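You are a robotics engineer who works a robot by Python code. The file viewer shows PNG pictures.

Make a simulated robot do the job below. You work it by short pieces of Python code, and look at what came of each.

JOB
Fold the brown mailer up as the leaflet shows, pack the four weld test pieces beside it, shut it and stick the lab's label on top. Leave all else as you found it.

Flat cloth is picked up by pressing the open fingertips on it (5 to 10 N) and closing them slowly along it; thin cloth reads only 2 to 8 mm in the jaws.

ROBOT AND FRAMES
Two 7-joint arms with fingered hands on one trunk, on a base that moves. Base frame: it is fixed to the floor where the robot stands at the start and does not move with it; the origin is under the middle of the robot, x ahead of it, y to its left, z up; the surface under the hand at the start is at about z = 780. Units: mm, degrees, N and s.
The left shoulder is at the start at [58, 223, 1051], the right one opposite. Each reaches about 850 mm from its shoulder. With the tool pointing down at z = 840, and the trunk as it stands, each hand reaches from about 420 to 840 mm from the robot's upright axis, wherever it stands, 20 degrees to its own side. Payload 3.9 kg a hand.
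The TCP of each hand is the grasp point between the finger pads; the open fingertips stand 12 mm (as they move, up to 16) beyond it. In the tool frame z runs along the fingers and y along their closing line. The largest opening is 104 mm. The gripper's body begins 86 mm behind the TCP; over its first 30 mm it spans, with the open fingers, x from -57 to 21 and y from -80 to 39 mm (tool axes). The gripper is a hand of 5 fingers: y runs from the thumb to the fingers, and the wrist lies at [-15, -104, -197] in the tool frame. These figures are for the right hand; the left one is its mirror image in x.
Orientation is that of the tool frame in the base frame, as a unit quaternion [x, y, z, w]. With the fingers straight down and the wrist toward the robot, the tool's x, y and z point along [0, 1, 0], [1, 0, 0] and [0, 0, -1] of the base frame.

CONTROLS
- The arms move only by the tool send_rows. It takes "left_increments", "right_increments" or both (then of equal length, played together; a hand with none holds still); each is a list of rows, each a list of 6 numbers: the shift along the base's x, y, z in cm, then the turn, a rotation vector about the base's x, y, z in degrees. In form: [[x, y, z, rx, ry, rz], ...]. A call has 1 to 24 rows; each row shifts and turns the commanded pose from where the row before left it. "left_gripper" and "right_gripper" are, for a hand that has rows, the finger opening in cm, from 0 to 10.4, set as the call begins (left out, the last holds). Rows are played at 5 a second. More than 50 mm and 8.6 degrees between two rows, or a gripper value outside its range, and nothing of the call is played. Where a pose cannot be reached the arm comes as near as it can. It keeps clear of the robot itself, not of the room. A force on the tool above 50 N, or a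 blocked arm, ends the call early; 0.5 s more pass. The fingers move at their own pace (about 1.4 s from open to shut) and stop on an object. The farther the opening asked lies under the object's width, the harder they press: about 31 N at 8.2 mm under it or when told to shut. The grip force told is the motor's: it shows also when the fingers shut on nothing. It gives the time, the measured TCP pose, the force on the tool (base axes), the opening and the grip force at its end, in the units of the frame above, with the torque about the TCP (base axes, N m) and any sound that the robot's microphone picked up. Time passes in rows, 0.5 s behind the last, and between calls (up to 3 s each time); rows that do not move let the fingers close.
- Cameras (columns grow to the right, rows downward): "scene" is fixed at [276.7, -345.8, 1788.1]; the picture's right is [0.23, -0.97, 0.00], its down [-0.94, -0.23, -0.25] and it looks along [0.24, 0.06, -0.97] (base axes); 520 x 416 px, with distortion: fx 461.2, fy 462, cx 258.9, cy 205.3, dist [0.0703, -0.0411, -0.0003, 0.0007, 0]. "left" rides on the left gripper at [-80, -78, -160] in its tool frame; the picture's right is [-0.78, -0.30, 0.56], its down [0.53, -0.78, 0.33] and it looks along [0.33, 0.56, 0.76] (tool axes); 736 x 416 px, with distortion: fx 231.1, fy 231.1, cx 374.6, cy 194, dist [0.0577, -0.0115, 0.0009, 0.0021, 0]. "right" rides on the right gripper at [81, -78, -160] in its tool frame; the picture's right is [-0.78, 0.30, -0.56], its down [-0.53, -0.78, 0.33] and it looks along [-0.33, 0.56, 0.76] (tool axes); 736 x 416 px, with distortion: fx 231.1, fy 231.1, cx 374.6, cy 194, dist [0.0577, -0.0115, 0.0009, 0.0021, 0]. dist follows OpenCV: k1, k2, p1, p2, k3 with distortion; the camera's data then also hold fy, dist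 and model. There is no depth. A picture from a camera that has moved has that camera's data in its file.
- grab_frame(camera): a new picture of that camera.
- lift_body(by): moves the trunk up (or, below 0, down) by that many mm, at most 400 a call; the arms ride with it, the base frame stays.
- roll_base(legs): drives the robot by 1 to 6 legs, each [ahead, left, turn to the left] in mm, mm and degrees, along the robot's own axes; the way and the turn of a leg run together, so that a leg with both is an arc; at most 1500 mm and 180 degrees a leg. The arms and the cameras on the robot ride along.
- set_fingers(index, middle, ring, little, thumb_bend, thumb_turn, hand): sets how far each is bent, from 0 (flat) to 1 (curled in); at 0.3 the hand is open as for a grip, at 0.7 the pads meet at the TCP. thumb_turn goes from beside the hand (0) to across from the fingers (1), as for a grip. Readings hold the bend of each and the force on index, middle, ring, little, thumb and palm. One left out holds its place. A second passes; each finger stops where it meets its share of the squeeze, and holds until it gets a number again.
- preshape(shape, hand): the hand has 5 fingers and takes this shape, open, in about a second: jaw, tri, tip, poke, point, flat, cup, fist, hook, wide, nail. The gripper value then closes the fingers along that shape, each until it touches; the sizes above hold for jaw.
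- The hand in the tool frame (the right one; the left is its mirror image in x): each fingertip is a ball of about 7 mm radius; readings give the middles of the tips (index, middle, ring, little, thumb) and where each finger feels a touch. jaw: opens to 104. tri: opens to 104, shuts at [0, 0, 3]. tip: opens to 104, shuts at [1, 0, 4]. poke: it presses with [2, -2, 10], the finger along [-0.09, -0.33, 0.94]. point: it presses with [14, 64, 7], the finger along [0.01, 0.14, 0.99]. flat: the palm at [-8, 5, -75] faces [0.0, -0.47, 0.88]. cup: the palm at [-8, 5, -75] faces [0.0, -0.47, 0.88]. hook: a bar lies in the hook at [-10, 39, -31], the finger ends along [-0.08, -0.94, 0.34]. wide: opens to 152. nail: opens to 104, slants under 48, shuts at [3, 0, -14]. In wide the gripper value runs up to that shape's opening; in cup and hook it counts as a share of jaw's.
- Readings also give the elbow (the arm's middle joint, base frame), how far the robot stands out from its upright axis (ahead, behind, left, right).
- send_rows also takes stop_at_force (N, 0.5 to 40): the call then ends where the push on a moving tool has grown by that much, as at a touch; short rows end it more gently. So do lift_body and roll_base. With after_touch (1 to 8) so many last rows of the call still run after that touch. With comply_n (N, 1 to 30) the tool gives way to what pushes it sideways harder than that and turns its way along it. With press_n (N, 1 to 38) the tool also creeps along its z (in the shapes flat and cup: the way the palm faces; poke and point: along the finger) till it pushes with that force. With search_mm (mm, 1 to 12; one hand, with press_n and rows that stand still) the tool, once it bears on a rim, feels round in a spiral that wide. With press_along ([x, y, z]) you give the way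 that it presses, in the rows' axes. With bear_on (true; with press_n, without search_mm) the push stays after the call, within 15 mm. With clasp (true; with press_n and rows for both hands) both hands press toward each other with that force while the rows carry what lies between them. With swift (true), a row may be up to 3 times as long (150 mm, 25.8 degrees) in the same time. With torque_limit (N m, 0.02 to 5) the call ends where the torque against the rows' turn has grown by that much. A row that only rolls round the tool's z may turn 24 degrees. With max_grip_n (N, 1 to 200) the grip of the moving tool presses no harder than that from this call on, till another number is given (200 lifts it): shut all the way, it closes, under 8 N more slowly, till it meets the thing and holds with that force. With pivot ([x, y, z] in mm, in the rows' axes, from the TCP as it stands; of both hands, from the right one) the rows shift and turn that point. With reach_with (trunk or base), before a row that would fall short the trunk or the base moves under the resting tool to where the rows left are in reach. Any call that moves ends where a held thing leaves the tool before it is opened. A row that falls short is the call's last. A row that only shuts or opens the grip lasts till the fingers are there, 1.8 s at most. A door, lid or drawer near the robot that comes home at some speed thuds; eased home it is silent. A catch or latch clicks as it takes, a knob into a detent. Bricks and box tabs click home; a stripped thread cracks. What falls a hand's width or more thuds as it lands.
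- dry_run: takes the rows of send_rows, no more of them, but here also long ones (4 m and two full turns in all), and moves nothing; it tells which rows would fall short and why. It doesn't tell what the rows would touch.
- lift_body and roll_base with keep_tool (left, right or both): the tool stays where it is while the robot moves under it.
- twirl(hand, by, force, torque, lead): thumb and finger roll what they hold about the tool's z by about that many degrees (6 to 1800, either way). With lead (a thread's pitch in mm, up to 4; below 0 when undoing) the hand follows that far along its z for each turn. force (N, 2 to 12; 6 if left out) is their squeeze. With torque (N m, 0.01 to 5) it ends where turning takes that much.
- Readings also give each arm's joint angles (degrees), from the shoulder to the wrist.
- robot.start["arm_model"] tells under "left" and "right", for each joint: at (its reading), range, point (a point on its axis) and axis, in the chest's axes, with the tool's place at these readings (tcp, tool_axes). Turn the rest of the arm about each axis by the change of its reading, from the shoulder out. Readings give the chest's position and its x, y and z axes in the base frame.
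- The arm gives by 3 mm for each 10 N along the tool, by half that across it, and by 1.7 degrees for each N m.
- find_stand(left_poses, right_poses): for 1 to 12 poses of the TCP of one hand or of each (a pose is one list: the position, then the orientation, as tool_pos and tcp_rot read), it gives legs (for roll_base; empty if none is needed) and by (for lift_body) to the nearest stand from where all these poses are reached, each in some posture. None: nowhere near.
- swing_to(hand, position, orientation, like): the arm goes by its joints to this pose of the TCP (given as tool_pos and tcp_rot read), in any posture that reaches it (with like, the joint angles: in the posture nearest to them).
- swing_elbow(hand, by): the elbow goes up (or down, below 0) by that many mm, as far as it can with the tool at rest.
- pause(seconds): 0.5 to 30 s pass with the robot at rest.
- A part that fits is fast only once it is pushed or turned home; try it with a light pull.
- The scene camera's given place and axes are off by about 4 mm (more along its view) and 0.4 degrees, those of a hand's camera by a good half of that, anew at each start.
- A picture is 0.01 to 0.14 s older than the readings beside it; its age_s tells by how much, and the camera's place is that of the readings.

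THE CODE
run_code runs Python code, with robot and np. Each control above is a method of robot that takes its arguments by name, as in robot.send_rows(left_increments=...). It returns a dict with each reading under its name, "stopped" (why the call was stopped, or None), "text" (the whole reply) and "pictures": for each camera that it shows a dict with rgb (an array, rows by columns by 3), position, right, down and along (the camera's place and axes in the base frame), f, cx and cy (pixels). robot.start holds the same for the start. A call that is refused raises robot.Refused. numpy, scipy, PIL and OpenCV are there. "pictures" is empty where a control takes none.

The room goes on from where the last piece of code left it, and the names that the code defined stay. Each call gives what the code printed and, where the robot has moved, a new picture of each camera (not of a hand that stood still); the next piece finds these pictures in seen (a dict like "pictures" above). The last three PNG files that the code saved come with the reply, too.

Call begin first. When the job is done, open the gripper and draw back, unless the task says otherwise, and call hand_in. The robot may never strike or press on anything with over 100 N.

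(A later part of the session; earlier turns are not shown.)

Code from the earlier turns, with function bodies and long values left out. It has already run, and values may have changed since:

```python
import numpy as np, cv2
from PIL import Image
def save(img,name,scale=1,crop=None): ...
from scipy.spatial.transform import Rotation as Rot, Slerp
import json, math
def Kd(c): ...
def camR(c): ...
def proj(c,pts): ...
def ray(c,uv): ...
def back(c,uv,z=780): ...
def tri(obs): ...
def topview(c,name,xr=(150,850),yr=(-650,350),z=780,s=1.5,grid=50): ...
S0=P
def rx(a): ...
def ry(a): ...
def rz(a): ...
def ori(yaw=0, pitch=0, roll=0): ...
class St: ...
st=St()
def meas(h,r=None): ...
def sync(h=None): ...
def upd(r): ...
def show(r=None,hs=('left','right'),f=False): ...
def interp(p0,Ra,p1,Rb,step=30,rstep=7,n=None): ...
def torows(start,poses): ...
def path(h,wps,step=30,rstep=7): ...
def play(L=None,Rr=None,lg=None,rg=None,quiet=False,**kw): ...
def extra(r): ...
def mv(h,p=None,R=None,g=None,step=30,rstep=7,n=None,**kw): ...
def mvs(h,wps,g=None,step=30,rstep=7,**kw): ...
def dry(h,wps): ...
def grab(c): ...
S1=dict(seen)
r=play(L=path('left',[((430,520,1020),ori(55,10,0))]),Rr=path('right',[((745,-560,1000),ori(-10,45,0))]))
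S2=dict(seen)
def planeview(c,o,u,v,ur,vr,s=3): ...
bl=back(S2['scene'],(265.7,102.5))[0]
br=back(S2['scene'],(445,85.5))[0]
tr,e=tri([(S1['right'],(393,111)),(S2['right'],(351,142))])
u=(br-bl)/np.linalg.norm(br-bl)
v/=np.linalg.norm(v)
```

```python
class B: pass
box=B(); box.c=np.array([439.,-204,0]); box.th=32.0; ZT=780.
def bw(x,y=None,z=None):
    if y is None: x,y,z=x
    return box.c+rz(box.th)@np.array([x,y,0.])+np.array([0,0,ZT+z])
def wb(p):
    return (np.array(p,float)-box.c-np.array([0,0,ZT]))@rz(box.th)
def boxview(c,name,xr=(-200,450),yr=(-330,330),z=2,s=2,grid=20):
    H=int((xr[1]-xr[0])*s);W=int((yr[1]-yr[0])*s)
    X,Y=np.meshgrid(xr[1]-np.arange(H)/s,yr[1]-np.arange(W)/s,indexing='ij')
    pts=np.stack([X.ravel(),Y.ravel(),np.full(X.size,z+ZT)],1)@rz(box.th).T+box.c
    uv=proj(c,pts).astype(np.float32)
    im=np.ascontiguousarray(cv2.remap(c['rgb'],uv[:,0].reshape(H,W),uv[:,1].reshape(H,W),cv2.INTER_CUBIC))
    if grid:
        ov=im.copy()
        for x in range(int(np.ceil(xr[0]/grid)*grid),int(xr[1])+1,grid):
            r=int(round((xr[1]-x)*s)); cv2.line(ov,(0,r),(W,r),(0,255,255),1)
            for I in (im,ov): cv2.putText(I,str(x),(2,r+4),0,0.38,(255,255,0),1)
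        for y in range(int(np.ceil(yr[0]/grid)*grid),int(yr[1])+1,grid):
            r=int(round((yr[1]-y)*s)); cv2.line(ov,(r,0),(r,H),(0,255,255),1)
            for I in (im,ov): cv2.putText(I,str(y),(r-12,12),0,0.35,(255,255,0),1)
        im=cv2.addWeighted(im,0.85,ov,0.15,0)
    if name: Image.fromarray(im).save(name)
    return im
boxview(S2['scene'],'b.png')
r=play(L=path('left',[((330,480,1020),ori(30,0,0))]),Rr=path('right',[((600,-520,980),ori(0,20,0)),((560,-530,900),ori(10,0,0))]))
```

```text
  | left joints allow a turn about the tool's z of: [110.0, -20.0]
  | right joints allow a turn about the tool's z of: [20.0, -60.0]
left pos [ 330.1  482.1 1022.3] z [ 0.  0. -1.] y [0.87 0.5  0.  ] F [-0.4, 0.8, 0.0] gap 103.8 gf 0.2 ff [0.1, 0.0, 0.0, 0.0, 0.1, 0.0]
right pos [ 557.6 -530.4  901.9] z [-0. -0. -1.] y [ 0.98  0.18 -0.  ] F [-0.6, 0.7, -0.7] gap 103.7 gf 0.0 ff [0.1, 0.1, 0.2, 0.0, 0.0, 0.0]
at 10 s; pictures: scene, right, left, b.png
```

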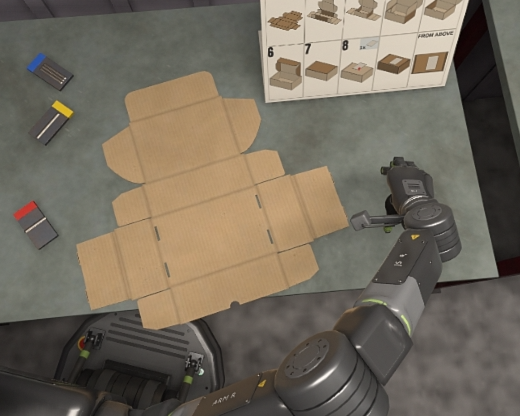

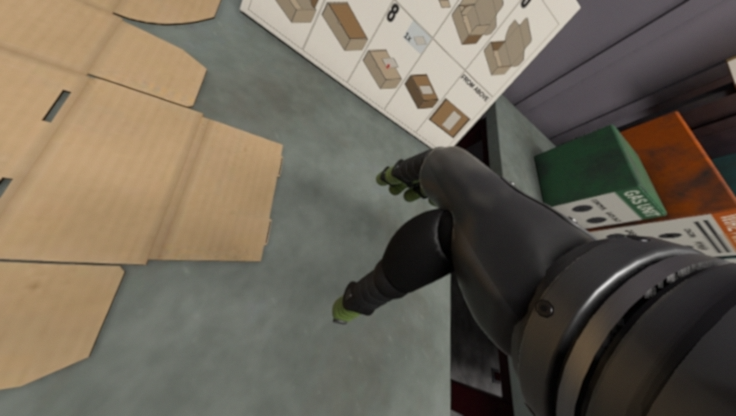

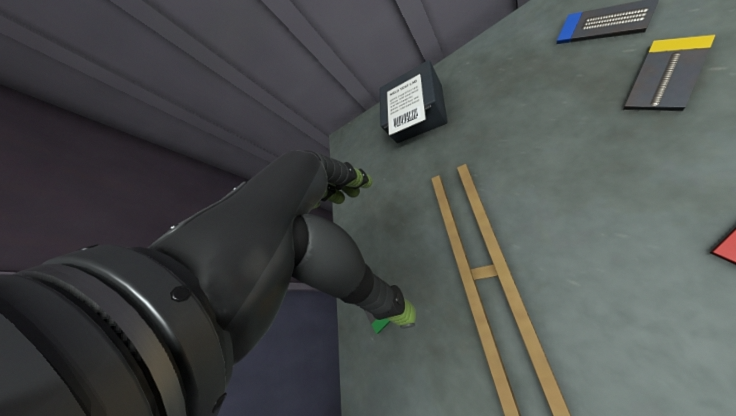

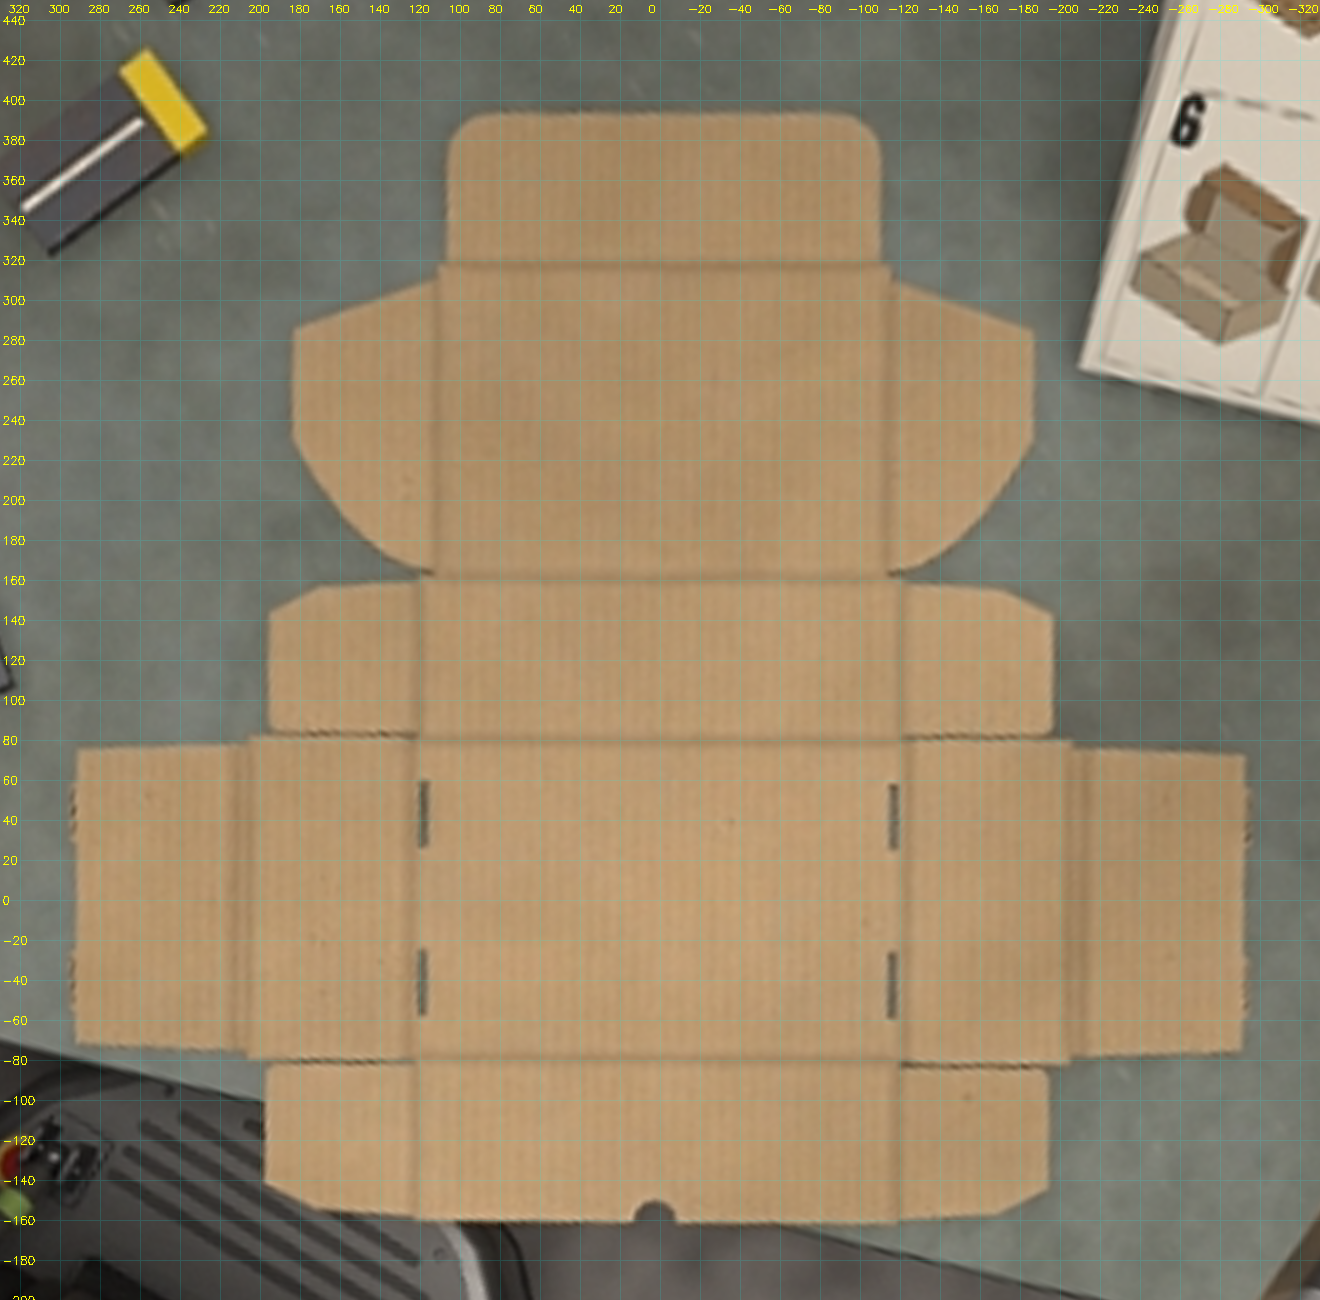

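```python
S3=dict(seen)
upd(robot.preshape(shape='nail',hand='right')); show(hs=('right',),f=True)
r=mv('right',(560,-540,830),g=30); show(hs=('right',),f=True)
r=mv('right',(560,-540,760),step=3,stop_at_force=3); show(hs=('right',),f=True)
print(r['text'])
```

```text
right pos [ 556.4 -528.8  899.8] z [ 0. -0. -1.] y [ 0.98  0.17 -0.  ] F [-0.2, 0.1, 0.2] gap 97.7 gf 0.1 ff [0.0, 0.0, 0.1, 0.0, 0.0, 0.0]
   tips [[0.2, 57.9, 2.8], [-8.6, -4.2, -44.7], [-25.2, -6.3, -49.9], [-37.3, -9.0, -55.6], [-0.6, -58.8, 2.5]] bend [0.31, 0.92, 0.92, 0.92, 0.3, 0.97] J [-26.9, 140.8, -17.0, 74.7, 18.6, 33.9, 113.8] elb [223.1, -433.5, 1244.0]
  | right joints allow a turn about the tool's z of: [30.0, -50.0]
right pos [ 558.5 -540.7  831.2] z [-0. -0. -1.] y [ 0.98  0.18 -0.  ] F [-0.5, -0.2, 0.1] gap 37.9 gf 0.0 ff [0.0, 0.0, 0.1, 0.0, 0.0, 0.1]
right pos [ 558.5 -540.7  831.2] z [-0. -0. -1.] y [ 0.98  0.18 -0.  ] F [-0.5, -0.2, 0.1] gap 37.9 gf 0.0 ff [0.0, 0.0, 0.1, 0.0, 0.0, 0.1]
   tips [[2.0, 24.1, -13.7], [-8.7, -3.7, -47.4], [-24.4, -6.9, -54.7], [-35.8, -8.6, -61.3], [0.9, -29.3, -13.8]] bend [0.69, 0.93, 0.95, 0.96, 0.4, 1.0] J [-35.5, 134.2, -9.6, 72.7, 16.2, 28.4, 110.6] elb [231.7, -457.0, 1198.1]
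  | right joints allow a turn about the tool's z of: [30.0, -40.0]
  | stopped in row 23 (right hand): the force on the tool changed by as much as was asked; the commanded pose now lies on the row's line, as far along as the tool got
STOPPED: stopped in row 23 (right hand): the force on the tool changed by as much as was asked; the commanded pose now lies on the row's line, as far along as the tool got
right pos [ 560.  -540.   772.7] z [ 0. -0. -1.] y [ 0.98  0.18 -0.  ] F [-0.7, -1.0, 1.0] gap 30.9 gf 0.1 ff [1.3, 0.0, 0.0, 0.1, 0.0, 0.0]
right_touch [[6.1, 18.6, -6.9], None, None, None, None]
STOPPED: stopped in row 23 (right hand): the force on the tool changed by as much as was asked; the commanded pose now lies on the row's line, as far along as the tool got
right pos [ 560.  -540.   772.7] z [ 0. -0. -1.] y [ 0.98  0.18 -0.  ] F [-0.7, -1.0, 1.0] gap 30.9 gf 0.1 ff [1.3, 0.0, 0.0, 0.1, 0.0, 0.0]
   tips [[2.5, 21.7, -14.0], [-8.7, -3.7, -47.4], [-24.4, -6.9, -54.7], [-36.5, -8.0, -61.9], [2.4, -23.1, -14.4]] bend [0.7, 0.93, 0.95, 0.96, 0.5, 1.0] J [-45.3, 130.4, -2.2, 70.1, 17.3, 24.5, 105.9] elb [240.7, -474.6, 1154.7]
right_touch [[6.1, 18.6, -6.9], None, None, None, None]
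clock: 17.0
left_tool_pos: [330.0, 482.2, 1022.3]
left_tcp_rot: [0.499, 0.866, 0.002, 0.0]
left_force: [-0.9, -0.2, 0.2]
left_ft_torque: [-0.01, -0.05, -0.03]
left_finger_gap: 103.8
left_gripper_force: 0.0
left_shape: jaw
left_bend: [0.3, 0.3, 0.3, 0.3, 0.3, 0.97]
left_finger forces: [0.0, 0.0, 0.0, 0.0, 0.0, 0.0]
left_fingertips: [[-5.6, 57.5, 2.0], [11.1, 59.0, 3.8], [27.9, 60.3, -0.1], [42.7, 56.5, -18.4], [-0.7, -59.3, 2.4]]
left_joint angles: [109.0, 102.8, -60.5, 125.3, 81.5, -99.2, 47.1]
left_elbow: [3.6, 545.8, 1052.0]
right_tool_pos: [560.0, -540.0, 772.7]
right_tcp_rot: [0.642, 0.767, -0.001, 0.001]
right_force: [-0.7, -1.0, 1.0]
right_ft_torque: [0.01, -0.06, 0.04]
right_finger_gap: 30.9
right_gripper_force: 0.1
right_shape: nail
right_bend: [0.7, 0.93, 0.95, 0.96, 0.5, 1.0]
right_finger forces: [1.3, 0.0, 0.0, 0.1, 0.0, 0.0]
right_fingertips: [[2.5, 21.7, -14.0], [-8.7, -3.7, -47.4], [-24.4, -6.9, -54.7], [-36.5, -8.0, -61.9], [2.4, -23.1, -14.4]]
right_touch: [[6.1, 18.6, -6.9], -, -, -, -]
right_joint angles: [-45.3, 130.4, -2.2, 70.1, 17.3, 24.5, 105.9]
right_elbow: [240.7, -474.6, 1154.7]
right joints allow a turn about the tool's z of: [30.0, -40.0]
trunk travel left (down, up): [-176.0, 216.0]
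robot x, y, heading: [-0.2, -0.8, -0.2]
stands out: [623.0, 424.0, 614.0, 626.0]
chest position: [18.6, -0.6, 1058.8]
chest axes: [[0.9861, 0.0, -0.1659], [0.0, 1.0, -0.0001], [0.1659, 0.0001, 0.9861]]
stopped in row 23 (right hand): the force on the tool changed by as much as was asked; the commanded pose now lies on the row's line, as far along as the tool got
at 17 s; pictures: scene, right
```

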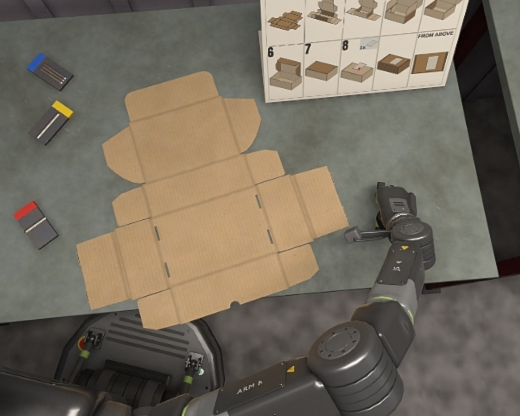

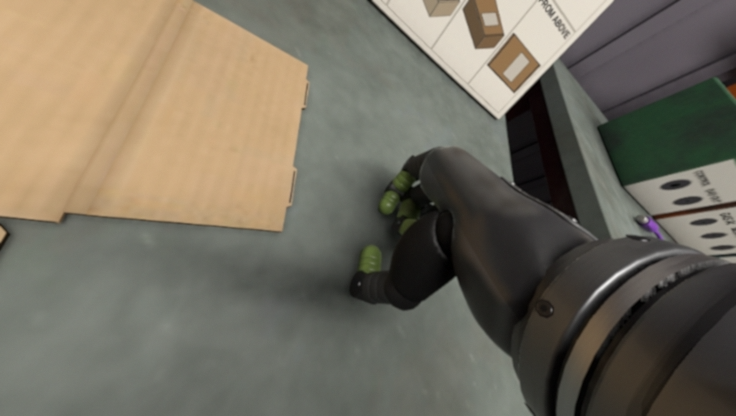

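```python
S4=dict(seen)
save(S4['right']['rgb'],'r.png',5,(230,40,480,320))
boxview(S4['right'],'b.png',xr=(-120,120),yr=(-380,-140),s=5,grid=10)
r=mv('right',(560,-540,900))
```

```text
| right joints allow a turn about the tool's z of: [20.0, -50.0]
right pos [ 559.1 -540.4  902. ] z [ 0. -0. -1.] y [ 0.98  0.17 -0.  ] F [0.6, 0.5, 0.5] gap 30.9 gf 0.2 ff [0.0, 0.0, 0.1, 0.0, 0.0, 0.0]
at 19 s; pictures: scene, right, r.png, b.png
```

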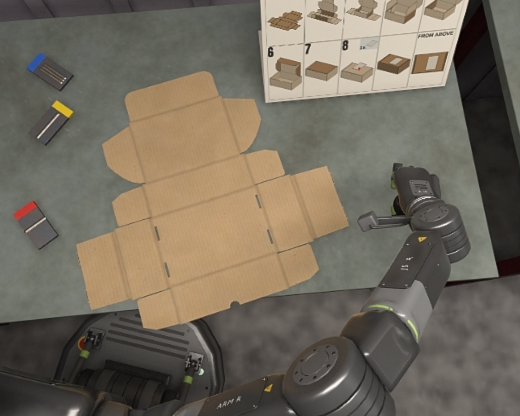

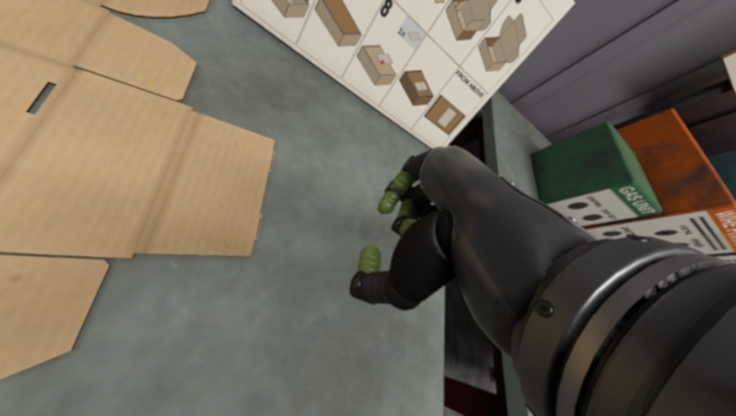

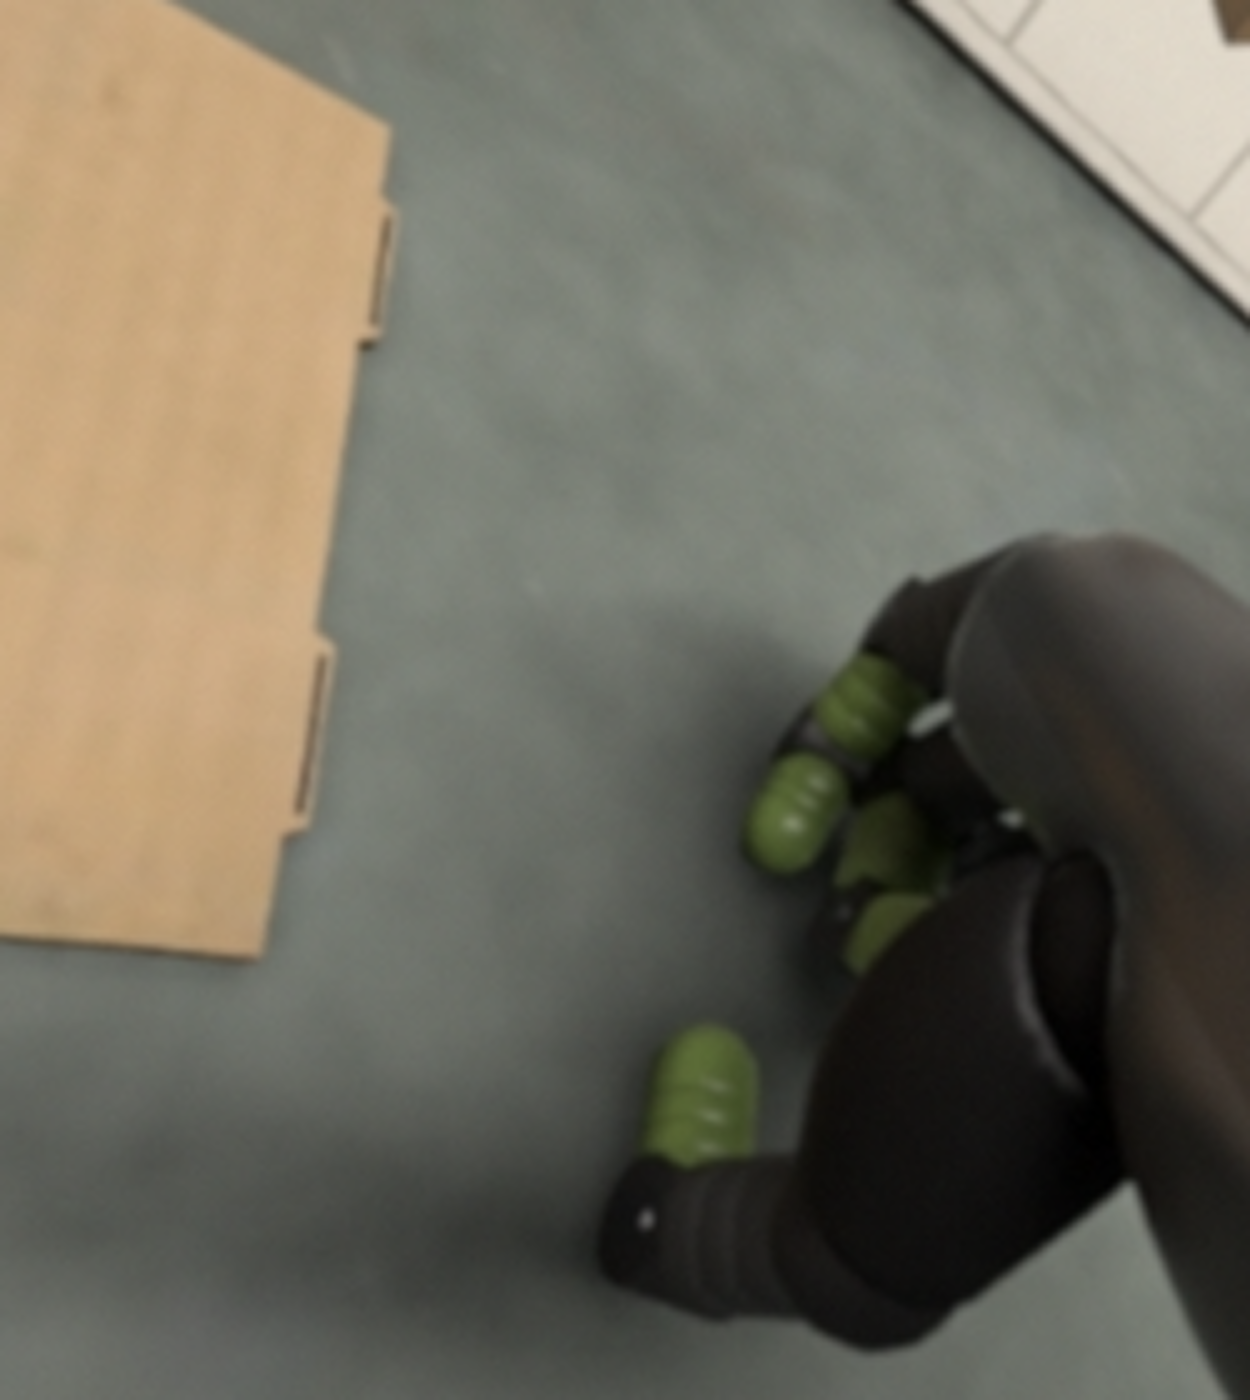

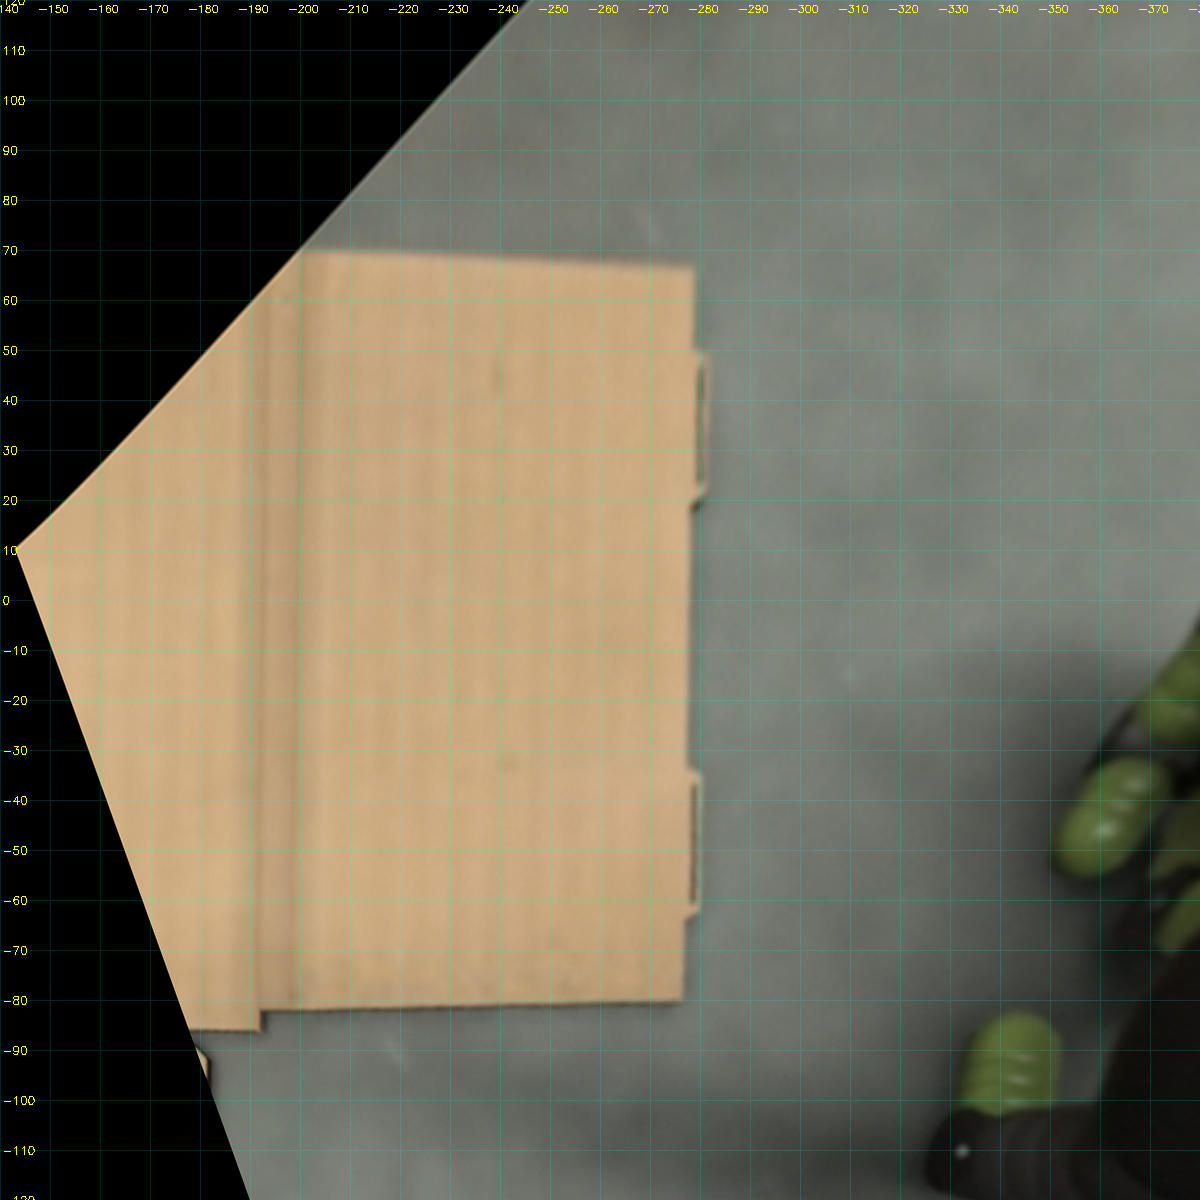

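```python
S5=dict(seen)
upd(robot.preshape(shape='jaw',hand='right'))
r=play(L=path('left',[((500,200,1000),ori(0,0,0))]),Rr=path('right',[((400,-560,1000),ori(-20,0,0)),((180,-640,1000),ori(-100,0,0))]))
show(f=True)
```

```text
| right hand out of reach, approached as far as the arm can: row 8 (row 8: joint 2, 7 at its end (1 is at the shoulder); short by 16.0 mm and 6.0 degrees)
  | left joints allow a turn about the tool's z of: [210.0, -130.0]
  | right joints allow a turn about the tool's z of: [0.0, -130.0]
left pos [ 452.1  281.  1008.6] z [-0.    0.01 -1.  ] y [ 0.99  0.15 -0.  ] F [-0.4, 0.6, 0.1] gap 103.8 gf 0.1 ff [0.0, 0.0, 0.0, 0.0, 0.0, 0.0]
right pos [ 395.6 -561.6 1002. ] z [ 0.  0. -1.] y [ 0.94 -0.35  0.  ] F [0.7, 0.5, -0.2] gap 97.4 gf 0.0 ff [0.0, 0.0, 0.0, 0.1, 0.0, 0.1]
  off cmd left [-47.9  81.    8.6] 8.6
  off cmd right [215.6  78.4   2. ] 79.4
left pos [ 452.1  281.  1008.6] z [-0.    0.01 -1.  ] y [ 0.99  0.15 -0.  ] F [-0.4, 0.6, 0.1] gap 103.8 gf 0.1 ff [0.0, 0.0, 0.0, 0.0, 0.0, 0.0]
   tips [[-5.6, 57.5, 2.0], [11.1, 59.0, 3.8], [27.9, 60.3, -0.1], [42.7, 56.5, -18.4], [-0.7, -59.3, 2.4]] bend [0.3, 0.3, 0.3, 0.3, 0.3, 0.97] J [104.6, 65.6, -63.0, 123.8, 75.2, -99.4, 60.9] elb [205.8, 514.8, 1075.1]
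right pos [ 395.6 -561.6 1002. ] z [ 0.  0. -1.] y [ 0.94 -0.35  0.  ] F [0.7, 0.5, -0.2] gap 97.4 gf 0.0 ff [0.0, 0.0, 0.0, 0.1, 0.0, 0.1]
   tips [[5.7, 57.0, 2.4], [-11.6, 58.7, 3.8], [-26.8, 60.3, 0.8], [-43.2, 57.6, -18.9], [0.6, -59.4, 1.4]] bend [0.3, 0.3, 0.3, 0.3, 0.35, 0.97] J [15.6, 147.0, -38.5, 103.8, -27.2, 26.7, 171.4] elb [41.1, -413.5, 1322.6]
right_touch [[6.1, 18.6, -6.9], None, None, None, None]
at 22 s; pictures: scene, right, left
```

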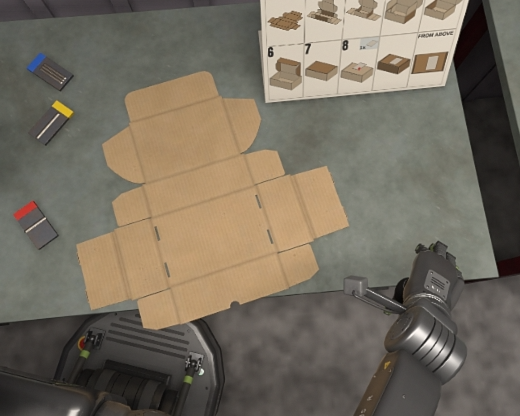

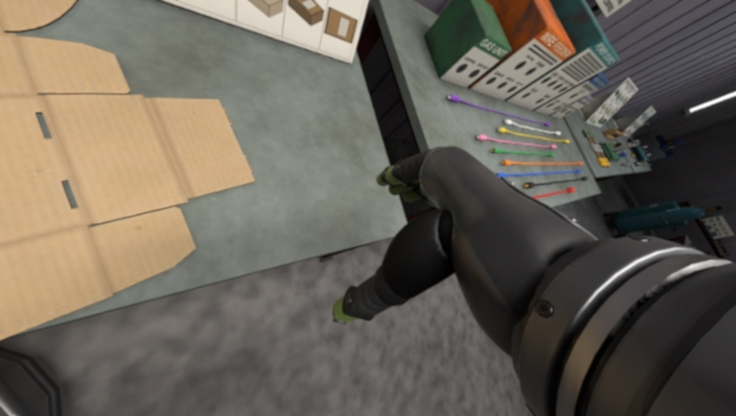

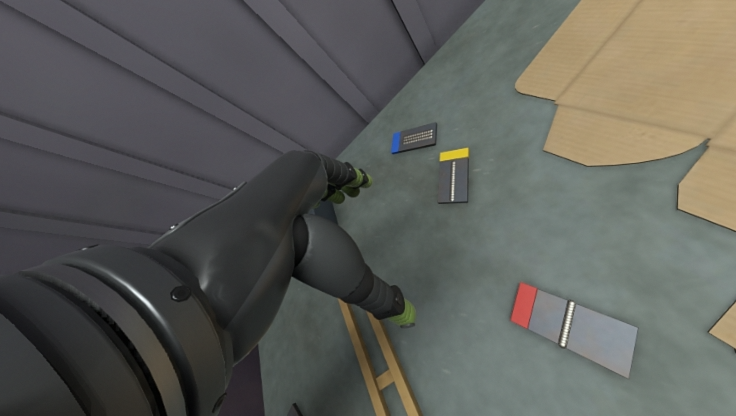

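```python
S6=dict(seen); sync()
from scipy.optimize import least_squares
AM=robot.start['arm_model']
def rod(a,t):
    K=np.array([[0,-a[2],a[1]],[a[2],0,-a[0]],[-a[1],a[0],0]]); return np.eye(3)+math.sin(t)*K+(1-math.cos(t))*K@K
for h in AM:
    for k in ('at','range','point','axis','tcp','tool_axes'): AM[h][k]=np.array(AM[h][k],float)
    AM[h]['axis']/=np.linalg.norm(AM[h]['axis'],axis=1,keepdims=True)
def chest(r=None):
    r=r or st.r
    return np.array(r['chest position'],float),np.array(r['chest axes'],float).T
def fk(h,q,ch=None,full=False):
    m=AM[h]; cp,cR=ch or chest()
    R=cR.copy(); t=cp.copy(); pts=[];axs=[]
    for i in range(7):
        pts.append(R@m['point'][i]+t); axs.append(R@m['axis'][i])
        Ri=rod(m['axis'][i],math.radians(q[i]-m['at'][i])); ti=m['point'][i]-Ri@m['point'][i]
        t=R@ti+t; R=R@Ri
    p=R@m['tcp']+t; T=R@m['tool_axes'].T
    return (p,T,np.array(pts),np.array(axs)) if full else (p,T)
for h in ('left','right'):
    p,T,pts,axs=fk(h,st.r[h+'_joint angles'],full=True); print(h,p-meas(h)[0],np.degrees(Rot.from_matrix(T@meas(h)[1].T).magnitude()))
    print(np.round(pts)); print('in tool',np.round((pts[5:]-p)@T),np.round(axs[6]@T,2))
def ik(h,p,R,q0,ch=None,qn=None,wn=0.0,it=60):
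    m=AM[h]; q=np.array(q0,float); lo=m['range'][:,0]+2; hi=m['range'][:,1]-2
    for k in range(it):
        pp,T,pts,axs=fk(h,q,ch,True)
        e=np.r_[(p-pp)/200,Rot.from_matrix(R@T.T).as_rotvec()]
        J=np.r_[np.cross(axs,pp-pts).T/200,axs.T]
        act=np.ones(7)
        for _ in range(2):
            Ja=J*act; Jp=Ja.T@np.linalg.inv(Ja@Ja.T+1e-3*np.eye(6)); dq=Jp@e
            if qn is not None and k<it-12: dq+=(np.eye(7)-Jp@Ja)@(act*np.radians(qn(q))*wn)
            bad=((q<=lo+1e-6)&(dq<0))|((q>=hi-1e-6)&(dq>0))
            if not bad.any(): break
            act[bad]=0
        s=np.abs(dq).max()
        if s>0.35: dq*=0.35/s
        q=np.clip(q+np.degrees(dq),lo,hi)
        if qn is None and np.abs(e).max()<1e-4: break
    pp,T,pts,axs=fk(h,q,ch,True)
    return q,np.linalg.norm(p-pp),np.degrees(Rot.from_matrix(R@T.T).magnitude()),pts
def margin(h,q):
    r=AM[h]['range']; return np.minimum(q-r[:,0],r[:,1]-q)
def sols(h,p,R,ch=None,n=25,seed=0):
    rng=np.random.default_rng(seed); r=AM[h]['range']; mid=r.mean(1); half=(r[:,1]-r[:,0])/2; out=[]
    for i in range(n):
        q,e,ea,pts=ik(h,np.array(p,float),R,mid+rng.uniform(-.8,.8,7)*half,ch,qn=lambda q:-((q-mid)/half)**3*60,wn=0.5)
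        if e<1 and ea<0.5 and not any(np.abs(q-o[0]).max()<20 for o in out): out.append((q,pts))
    out.sort(key=lambda o:-margin(h,o[0]).min())
    return out
for h,y in (('right',-150),('left',150)):
  for q,pts in sols(h,(550,y,830),ori(0,0,0)): print(h,np.round(q),'elbow',np.round(pts[3]),'m',np.round(margin(h,q).min()))
```

```text
left [-0.72056962  1.37953594  0.16848735] 0.2700536374594307
[[  57.  155. 1051.]
 [  56.  225. 1051.]
 [  97.  314. 1055.]
 [ 207.  516. 1073.]
 [ 262.  448. 1120.]
 [ 346.  281. 1206.]
 [ 378.  286. 1162.]]
in tool [[  15. -104. -197.]
 [  15.  -71. -153.]] [ 0.  -0.6 -0.8]
right [-1.04390375  1.71142903  2.15232876] 0.1814042533130869
[[  56. -152. 1052.]
 [  56. -222. 1052.]
 [  48. -275. 1134.]
 [  43. -410. 1320.]
 [ 124. -460. 1292.]
 [ 291. -537. 1201.]
 [ 322. -549. 1157.]]
in tool [[ -15. -104. -197.]
 [ -15.  -71. -153.]] [-0.   0.6  0.8]
right [ 101.   44.  -96.  110. -127.   72. -106.] elbow [ 307. -433. 1055.] m 34.0
right [ 78.  41. -68. 110.  45. -85.  62.] elbow [ 300. -424.  966.] m 30.0
right [  56.   26.  -36.  110.   27. -101.   41.] elbow [ 284. -357.  858.] m 14.0
right [-53. 145.  50. 110.  61. -52.  88.] elbow [ 309. -397. 1167.] m 2.0
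right [ -54.  145.   50.  110. -119.   52.  -92.] elbow [ 309. -397. 1167.] m 2.0
left [ 101.   43.  -96.  110. -126.   72. -106.] elbow [ 309.  434. 1055.] m 34.0
left [ 79.  41. -68. 110.  45. -86.  62.] elbow [302. 425. 965.] m 29.0
left [  56.   26.  -36.  110.   27. -101.   41.] elbow [285. 357. 856.] m 14.0
left [-54. 145.  51. 110.  61. -53.  88.] elbow [ 310.  400. 1163.] m 2.0
left [ -54.  145.   51.  110. -119.   53.  -92.] elbow [ 310.  400. 1163.] m 2.0
at 22 s; pictures: none, as the robot has not moved
```

```python
def swing(h,p,R,like=None):
    a=dict(hand=h,position=[float(v) for v in p],orientation=[float(v) for v in Rot.from_matrix(R).as_quat()])
    if like is not None: a['like']=[float(v) for v in like]
    r=upd(robot.swing_to(**a)); extra(r); st.cmd[h]=(np.array(p,float),R) if not r['stopped'] else meas(h); show(r,(h,)); print('  J',r[h+'_joint angles']); return r
def extra(r):
    for l in r['text'].split('\n'):
        if not l.startswith(('left_','right_','clock','trunk travel','robot x','stands out','chest')) and l.strip() and 'joints allow' not in l: print('  |',l[:400])
def upd(r):
    rr={k:v for k,v in st.r.items() if 'touch' not in k and 'sound' not in k}; rr.update(r); st.r=rr; return r
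def play(L=None,Rr=None,lg=None,rg=None,quiet=False,**kw):
    seq={'left':L,'right':Rr}; seq={k:list(v) for k,v in seq.items() if v}
    n=max(len(v) for v in seq.values())
    for k in seq: seq[k]+=[seq[k][-1]]*(n-len(seq[k]))
    for i in range(0,n,24):
        a={}
        for k,v in seq.items():
            a[k+'_increments']=torows(st.cmd[k],v[i:i+24])
        if i==0:
            if lg is not None: a['left_gripper']=lg/10
            if rg is not None: a['right_gripper']=rg/10
        r=upd(robot.send_rows(**a,**kw))
        short='out of reach' in r['text'] or 'short by' in r['text']
        r['bad']=bool(r['stopped'] or short)
        for k,v in seq.items():
            st.cmd[k]=v[i:i+24][-1]
            if r['bad'] or 'press_n' in kw or 'comply_n' in kw: sync(k)
        extra(r)
        if r['bad']: break
    if not quiet or r['bad']: show(r,tuple(seq))
    for k in seq:
        e=np.linalg.norm(meas(k)[0]-st.cmd[k][0]); ea=np.degrees(Rot.from_matrix(meas(k)[1]@st.cmd[k][1].T).magnitude())
        if e>4 or ea>2.5: print('  off cmd',k,np.round(meas(k)[0]-st.cmd[k][0],1),round(ea,1))
    return r
for q,pts in sols('right',(250,-700,1050),ori(-75,0,0)): print(np.round(q),'elbow',np.round(pts[3]),'m',np.round(margin('right',q).min()))
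for q,pts in sols('right',(450,-450,1050),ori(-30,10,0)): print(np.round(q),'elbow',np.round(pts[3]),'m',np.round(margin('right',q).min()))
```

```text
[126.  16.  71.  95.  89.  70. 135.] elbow [ 330. -330. 1198.] m 37.0
[116.  20.  64.  95. -82. -81. -44.] elbow [ 343. -350. 1149.] m 34.0
[ 61. 123. -40.  95.  81. -83.  57.] elbow [ -67. -502. 1170.] m 24.0
[  50.  131.  -42.   95.  -90.   72. -122.] elbow [ -65. -476. 1219.] m 16.0
[ -53.   77.  108.   95.   50. -113.   43.] elbow [   4. -545. 1032.] m 2.0
[ 20. 113.   9. 117.  78. -72.  63.] elbow [  53. -523. 1182.] m 27.0
[  22.  121.    2.  117.  -98.   63. -115.] elbow [  40. -502. 1222.] m 26.0
[ 103.   83.  -58.  117. -115.   97. -125.] elbow [ 114. -544. 1066.] m 18.0
[ 96.  82. -51. 117.  64. -99.  54.] elbow [ 118. -544. 1062.] m 16.0
[ 101.  -18.   56.  117.  -63. -100.  -59.] elbow [ 373. -139. 1071.] m 5.0
[158. -21. 117. 117. -93. -43. -71.] elbow [ 228. -120. 1313.] m 2.0
[107. -21.  63. 117. 113.  93. 118.] elbow [ 365. -121. 1103.] m 2.0
[158. -21. 117. 117.  87.  43. 109.] elbow [ 228. -120. 1313.] m 2.0
at 22 s; pictures: none, as the robot has not moved
```

```python
swing('right',(250,-700,1050),ori(-75,0,0),like=[61,123,-40,95,81,-83,57])
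```

```text
right pos [ 251.1 -701.  1049.6] z [ 0.  0. -1.] y [ 0.26 -0.97  0.  ] F [-0.5, 0.3, -0.6] gap 97.5 gf 0.1 ff [0.1, 0.0, 0.0, 0.0, 0.1, 0.0]
  J [61.1, 123.7, -40.0, 95.7, 81.2, -83.2, 57.1]
at 29 s; pictures: scene, right
```

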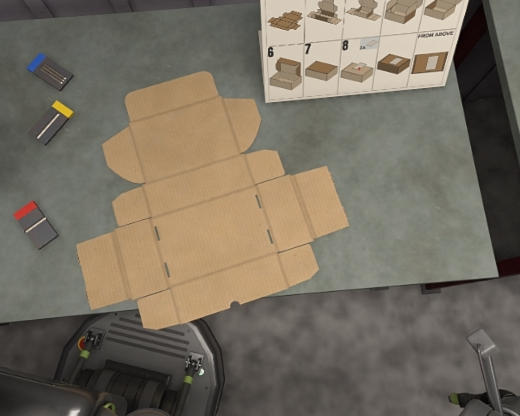

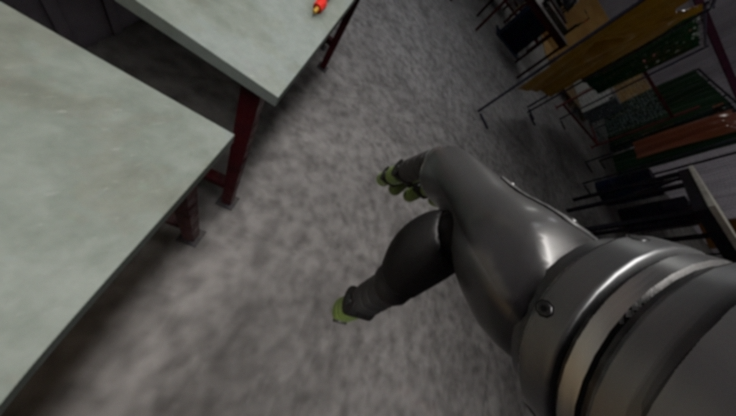

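```python
S7=dict(seen)
swing('right',(480,-280,1000),ori(0,0,0),like=[90,60,-60,120,70,-95,60])
r=upd(robot.roll_base(legs=[[-40,-250,0],[10,-235,0],[0,0,32]])); extra(r); sync(); show(); print(r['robot x, y, heading'], r['chest position'])
```

```text
right pos [ 480.3 -279.8  999.4] z [-0.  0. -1.] y [ 1. -0. -0.] F [-0.4, -0.2, -0.2] gap 97.5 gf 0.1 ff [0.0, 0.1, 0.1, 0.0, 0.1, 0.0]
  J [94.1, 62.9, -52.6, 118.5, 73.3, -96.9, 48.5]
left pos [ 207.9   -7.1 1007.5] z [-0.  0. -1.] y [0.76 0.65 0.  ] F [0.7, 0.3, -0.1] gap 103.8 gf 0.1 ff [0.0, 0.0, 0.0, 0.1, 0.0, 0.0]
right pos [ 527.3 -469.1  999.6] z [-0. -0. -1.] y [ 0.85  0.53 -0.  ] F [-0.3, -0.1, 0.1] gap 97.5 gf 0.1 ff [0.0, 0.0, 0.0, 0.1, 0.0, 0.0]
[-29.4, -483.9, 31.9] [-11.3, -474.0, 1055.3]
at 39 s; pictures: scene, right, left
```

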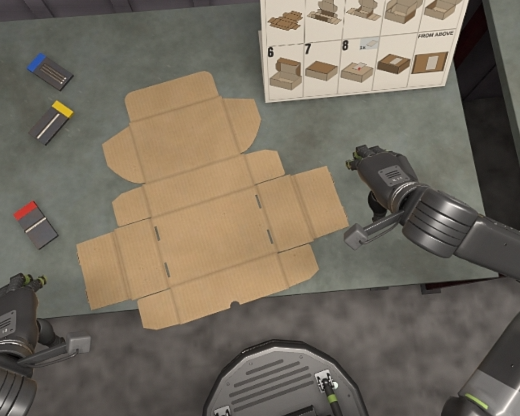

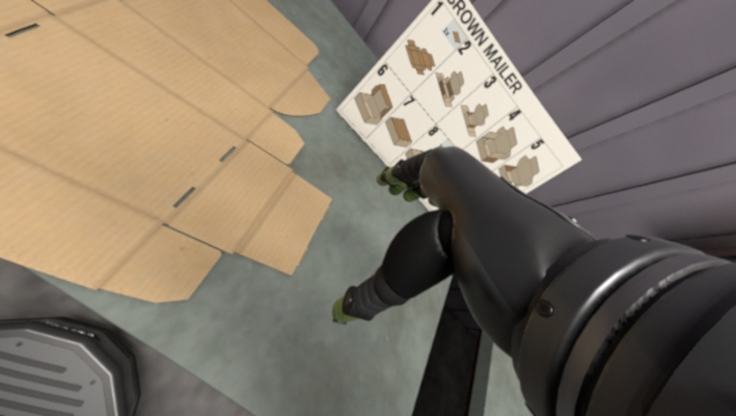

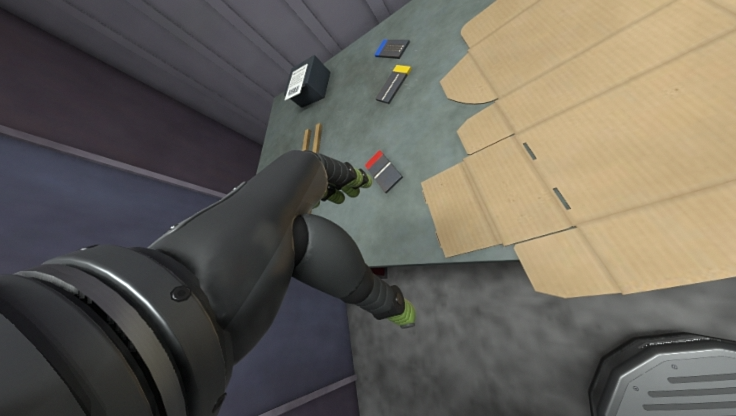

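```python
S8=dict(seen)
def bo(yaw=0,pitch=0,roll=0): return rz(box.th)@ori(yaw,pitch,roll)
r=upd(robot.lift_body(by=80)); sync(); print(r['chest position'],r['chest axes'])
CAL=[S8['left'],S8['right'],S0['left'],S0['right'],S1['left'],S3['right'],S4['right'],S6['left'],S6['right']]
CALH=['left','right','left','right','left','right','right','left','right']
for (x,y,z,yaw,pit) in [(0,260,170,0,0),(120,230,110,40,0),(0,170,220,70,0),(170,250,200,10,-10),(30,200,80,20,10)]:
    r=play(L=path('left',[(bw(x,y,z),bo(-yaw,pit))]),Rr=path('right',[(bw(x,-y,z),bo(yaw,pit))]),quiet=True)
    upd(robot.pause(seconds=0.5))
    print(r['left_joint angles'],r['right_joint angles'])
    if r['bad']: break
    CAL+= [grab('left'),grab('right')]; CALH+=['left','right']
Image.fromarray(np.vstack([np.hstack([CAL[i]['rgb'],CAL[i+1]['rgb']]) for i in range(9,len(CAL),2)])).save('cal.png')
```

```text
[-36.9, -489.7, 1139.7] [[0.8476, 0.526, -0.0694], [-0.5273, 0.8497, 0.0], [0.059, 0.0366, 0.9976]]
[68.4, 51.0, -53.9, 106.4, 51.3, -83.1, 45.9] [61.9, 49.5, -43.9, 105.5, 49.4, -86.3, 39.7]
[72.6, 31.6, -54.0, 59.1, 75.1, -65.4, -22.2] [70.3, 30.2, -45.9, 57.0, 71.1, -69.1, -26.9]
[76.7, 38.2, -50.0, 84.2, 90.9, -84.2, -29.1] [73.5, 36.7, -43.2, 82.6, 88.1, -89.1, -31.9]
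[91.7, 16.9, -59.0, 30.9, 62.2, -75.7, 0.2] [91.3, 16.3, -52.8, 28.0, 57.5, -76.4, -3.6]
[58.8, 48.0, -60.2, 101.8, 44.2, -55.0, 33.3] [53.4, 47.2, -51.4, 100.5, 45.9, -56.7, 25.5]
at 59 s; pictures: scene, right, left
```

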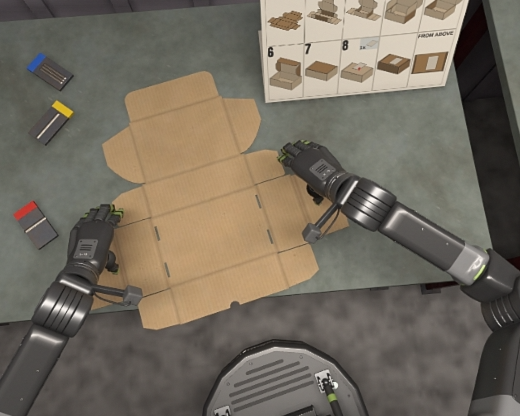

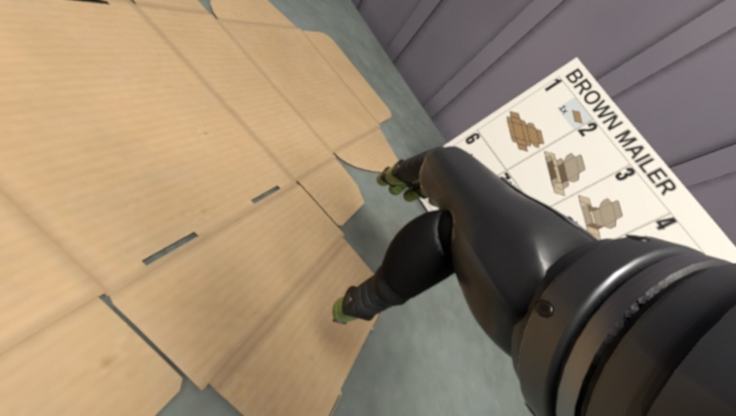

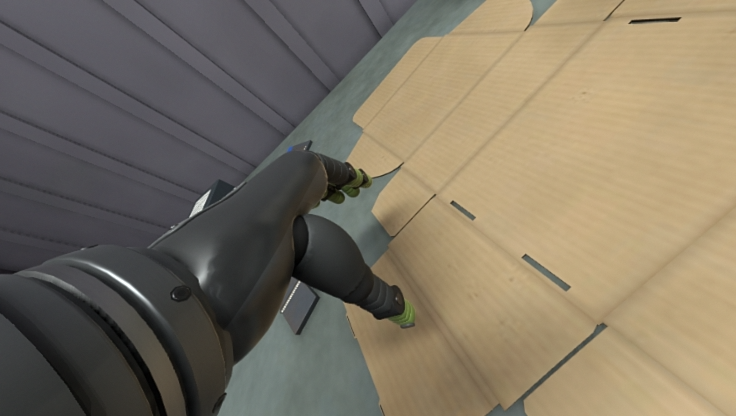

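```python
from scipy.spatial import cKDTree
def contour(c,up=3,minlen=150):
    a=cv2.GaussianBlur(c['rgb'].astype(np.float32),(0,0),0.6)
    m=(a[...,0]-a[...,2])
    card=(m>45)&(a[...,0]>120)&(a[...,0]>a[...,1]+10)
    n,lab,stt,_=cv2.connectedComponentsWithStats(card.astype(np.uint8)); k=1+np.argmax(stt[1:,4])
    lv=np.median(m[lab==k])*0.5
    reg=cv2.dilate((lab==k).astype(np.uint8),np.ones((7,7)))
    mu=cv2.resize(m*reg,None,fx=up,fy=up,interpolation=cv2.INTER_CUBIC)
    cs,_=cv2.findContours((mu>lv).astype(np.uint8),cv2.RETR_EXTERNAL,cv2.CHAIN_APPROX_NONE)
    p=(max(cs,key=len)[:,0,:]+0.5)/up-0.5
    return p
def corr(c,x):
    d=dict(c); Rm=Rot.from_rotvec(np.radians(x[3:6])).as_matrix()@camR(c)
    d['position']=c['position']+np.array(x[:3])@camR(c); d['right'],d['down'],d['along']=Rm; return d
sc=dict(S7['scene']); sc['rgb']=np.mean([S['scene']['rgb'].astype(np.float32) for S in (S7,S2,S6)],0).astype(np.uint8)
ref=contour(sc,4)
from scipy.ndimage import gaussian_filter1d
ref=gaussian_filter1d(ref,3,axis=0,mode='wrap')
def camrays(c,uv): return ray(c,uv)@camR(c).T
refr=camrays(sc,ref)
def bk(c,v,z):
    v=v@camR(c); return (c['position']+v*((z-c['position'][2])/v[:,2])[:,None])[:,:2]
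obs=[]
for c,h in zip(CAL,CALH):
    p=contour(c)[::8]; ok=(p[:,0]>4)&(p[:,0]<731)&(p[:,1]>4)&(p[:,1]<411); p=p[ok]
    obs.append((c,h,camrays(c,p)))
ZB=782
def resid(x,thr=None,keep=None):
    Rf=bk(corr(sc,x[:6]),refr,ZB); T=np.roll(Rf,-3,0)-np.roll(Rf,3,0); N=np.c_[T[:,1],-T[:,0]]; N/=np.linalg.norm(N,axis=1,keepdims=True)+1e-9
    kd=cKDTree(Rf); out=[];ks=[]
    for i,(c,h,v) in enumerate(obs):
        q=bk(corr(c,x[6:12] if h=='left' else x[12:18]),v,ZB); d,j=kd.query(q)
        e=((q-Rf[j])*N[j]).sum(1)+x[18 if h=='left' else 19]
        if thr: ks.append(d<thr)
        else: out.append(e[keep[i]]*0.3)
    if thr: return ks
    sig=np.r_[4,4,8,.4,.4,.4,[2.5,2.5,2.5,.25,.25,.25]*2,1,1]
    return np.r_[np.concatenate(out),x/sig]
x=np.zeros(20)
for thr in (22,12,6,4):
    keep=resid(x,thr); s=least_squares(resid,x,kwargs=dict(keep=keep),loss='soft_l1',f_scale=0.5,diff_step=None,x_scale=np.r_[[3,3,3,.3,.3,.3]*3,1,1],max_nfev=25); x=s.x
    print(thr,np.round(x,2),np.std(s.fun[:-20])/0.3,sum(k.sum() for k in keep))
CX={'scene':x[:6].copy(),'left':x[6:12].copy(),'right':x[12:18].copy()}
def fix(d): return {k:corr(v,CX[k]) for k,v in d.items()}
def grab(c): return corr(robot.grab_frame(camera=c)['pictures'][c],CX[c])
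Rf=bk(corr(sc,x[:6]),refr,ZB)
print(back(corr(sc,x[:6]),[(151.5,218),(256,185),(278,252.5),(170,288)],782))
```

```text
22 [ 1.05  1.7   2.92  0.55  0.48 -0.27  1.3   1.64 -2.24  0.09 -0.03  0.09
  1.48  4.23 -1.89 -0.11  0.08  0.23  0.82  0.39] 3.2946046004180887 4728
12 [ 0.26  1.59  2.89  0.56  0.44 -0.29  1.83  1.11 -2.37  0.13  0.03  0.06
  1.49  4.28 -1.91 -0.11  0.08  0.22  0.77  0.36] 1.6158967047964499 4640
6 [ 0.36  1.62  3.37  0.55  0.44 -0.29  2.    1.07 -2.2   0.12  0.04  0.05
  1.36  4.18 -1.9  -0.1   0.06  0.22  0.68  0.3 ] 1.0501821591176739 4537
4 [ 0.23  1.46  3.57  0.56  0.44 -0.29  2.17  0.93 -2.17  0.13  0.06  0.04
  1.31  4.11 -1.89 -0.09  0.06  0.22  0.64  0.27] 0.9252204334675829 4473
[[ 430.91206159  -55.31916399  782.        ]
 [ 558.2267474  -263.44426165  782.        ]
 [ 420.41372823 -345.76715182  782.        ]
 [ 293.31250387 -137.70927481  782.        ]]
at 59 s; pictures: none, as the robot has not moved
```

```python
box.c=np.array([425.7,-200.5,0]); box.th=31.6
a=boxview(corr(sc,CX['scene']),'b.png',xr=(-180,410),yr=(-310,310),s=2.4)
def cw(i): return corr(CAL[i],CX[CALH[i]])
a=boxview(cw(9),None,xr=(-170,200),yr=(0,310),s=2.6,grid=10); b=boxview(cw(10),None,xr=(-170,200),yr=(-310,0),s=2.6,grid=10)
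Image.fromarray(np.hstack([a,b])).save('b2.png')
for h in ('left','right'):
    c=fix(seen)[h]; p,R=meas(h); tips=np.array(st.r[h+'_fingertips'])@R.T+p; print(np.round(proj(c,tips)),np.round(proj(seen[h],tips)))
```

```text
[[362. 181.]
 [350. 189.]
 [335. 196.]
 [312. 201.]
 [402. 311.]] [[364. 182.]
 [352. 191.]
 [337. 197.]
 [314. 203.]
 [405. 315.]]
[[383. 179.]
 [396. 188.]
 [409. 193.]
 [434. 198.]
 [343. 307.]] [[384. 182.]
 [397. 191.]
 [410. 197.]
 [436. 202.]
 [344. 314.]]
at 59 s; pictures: b.png, b2.png
```

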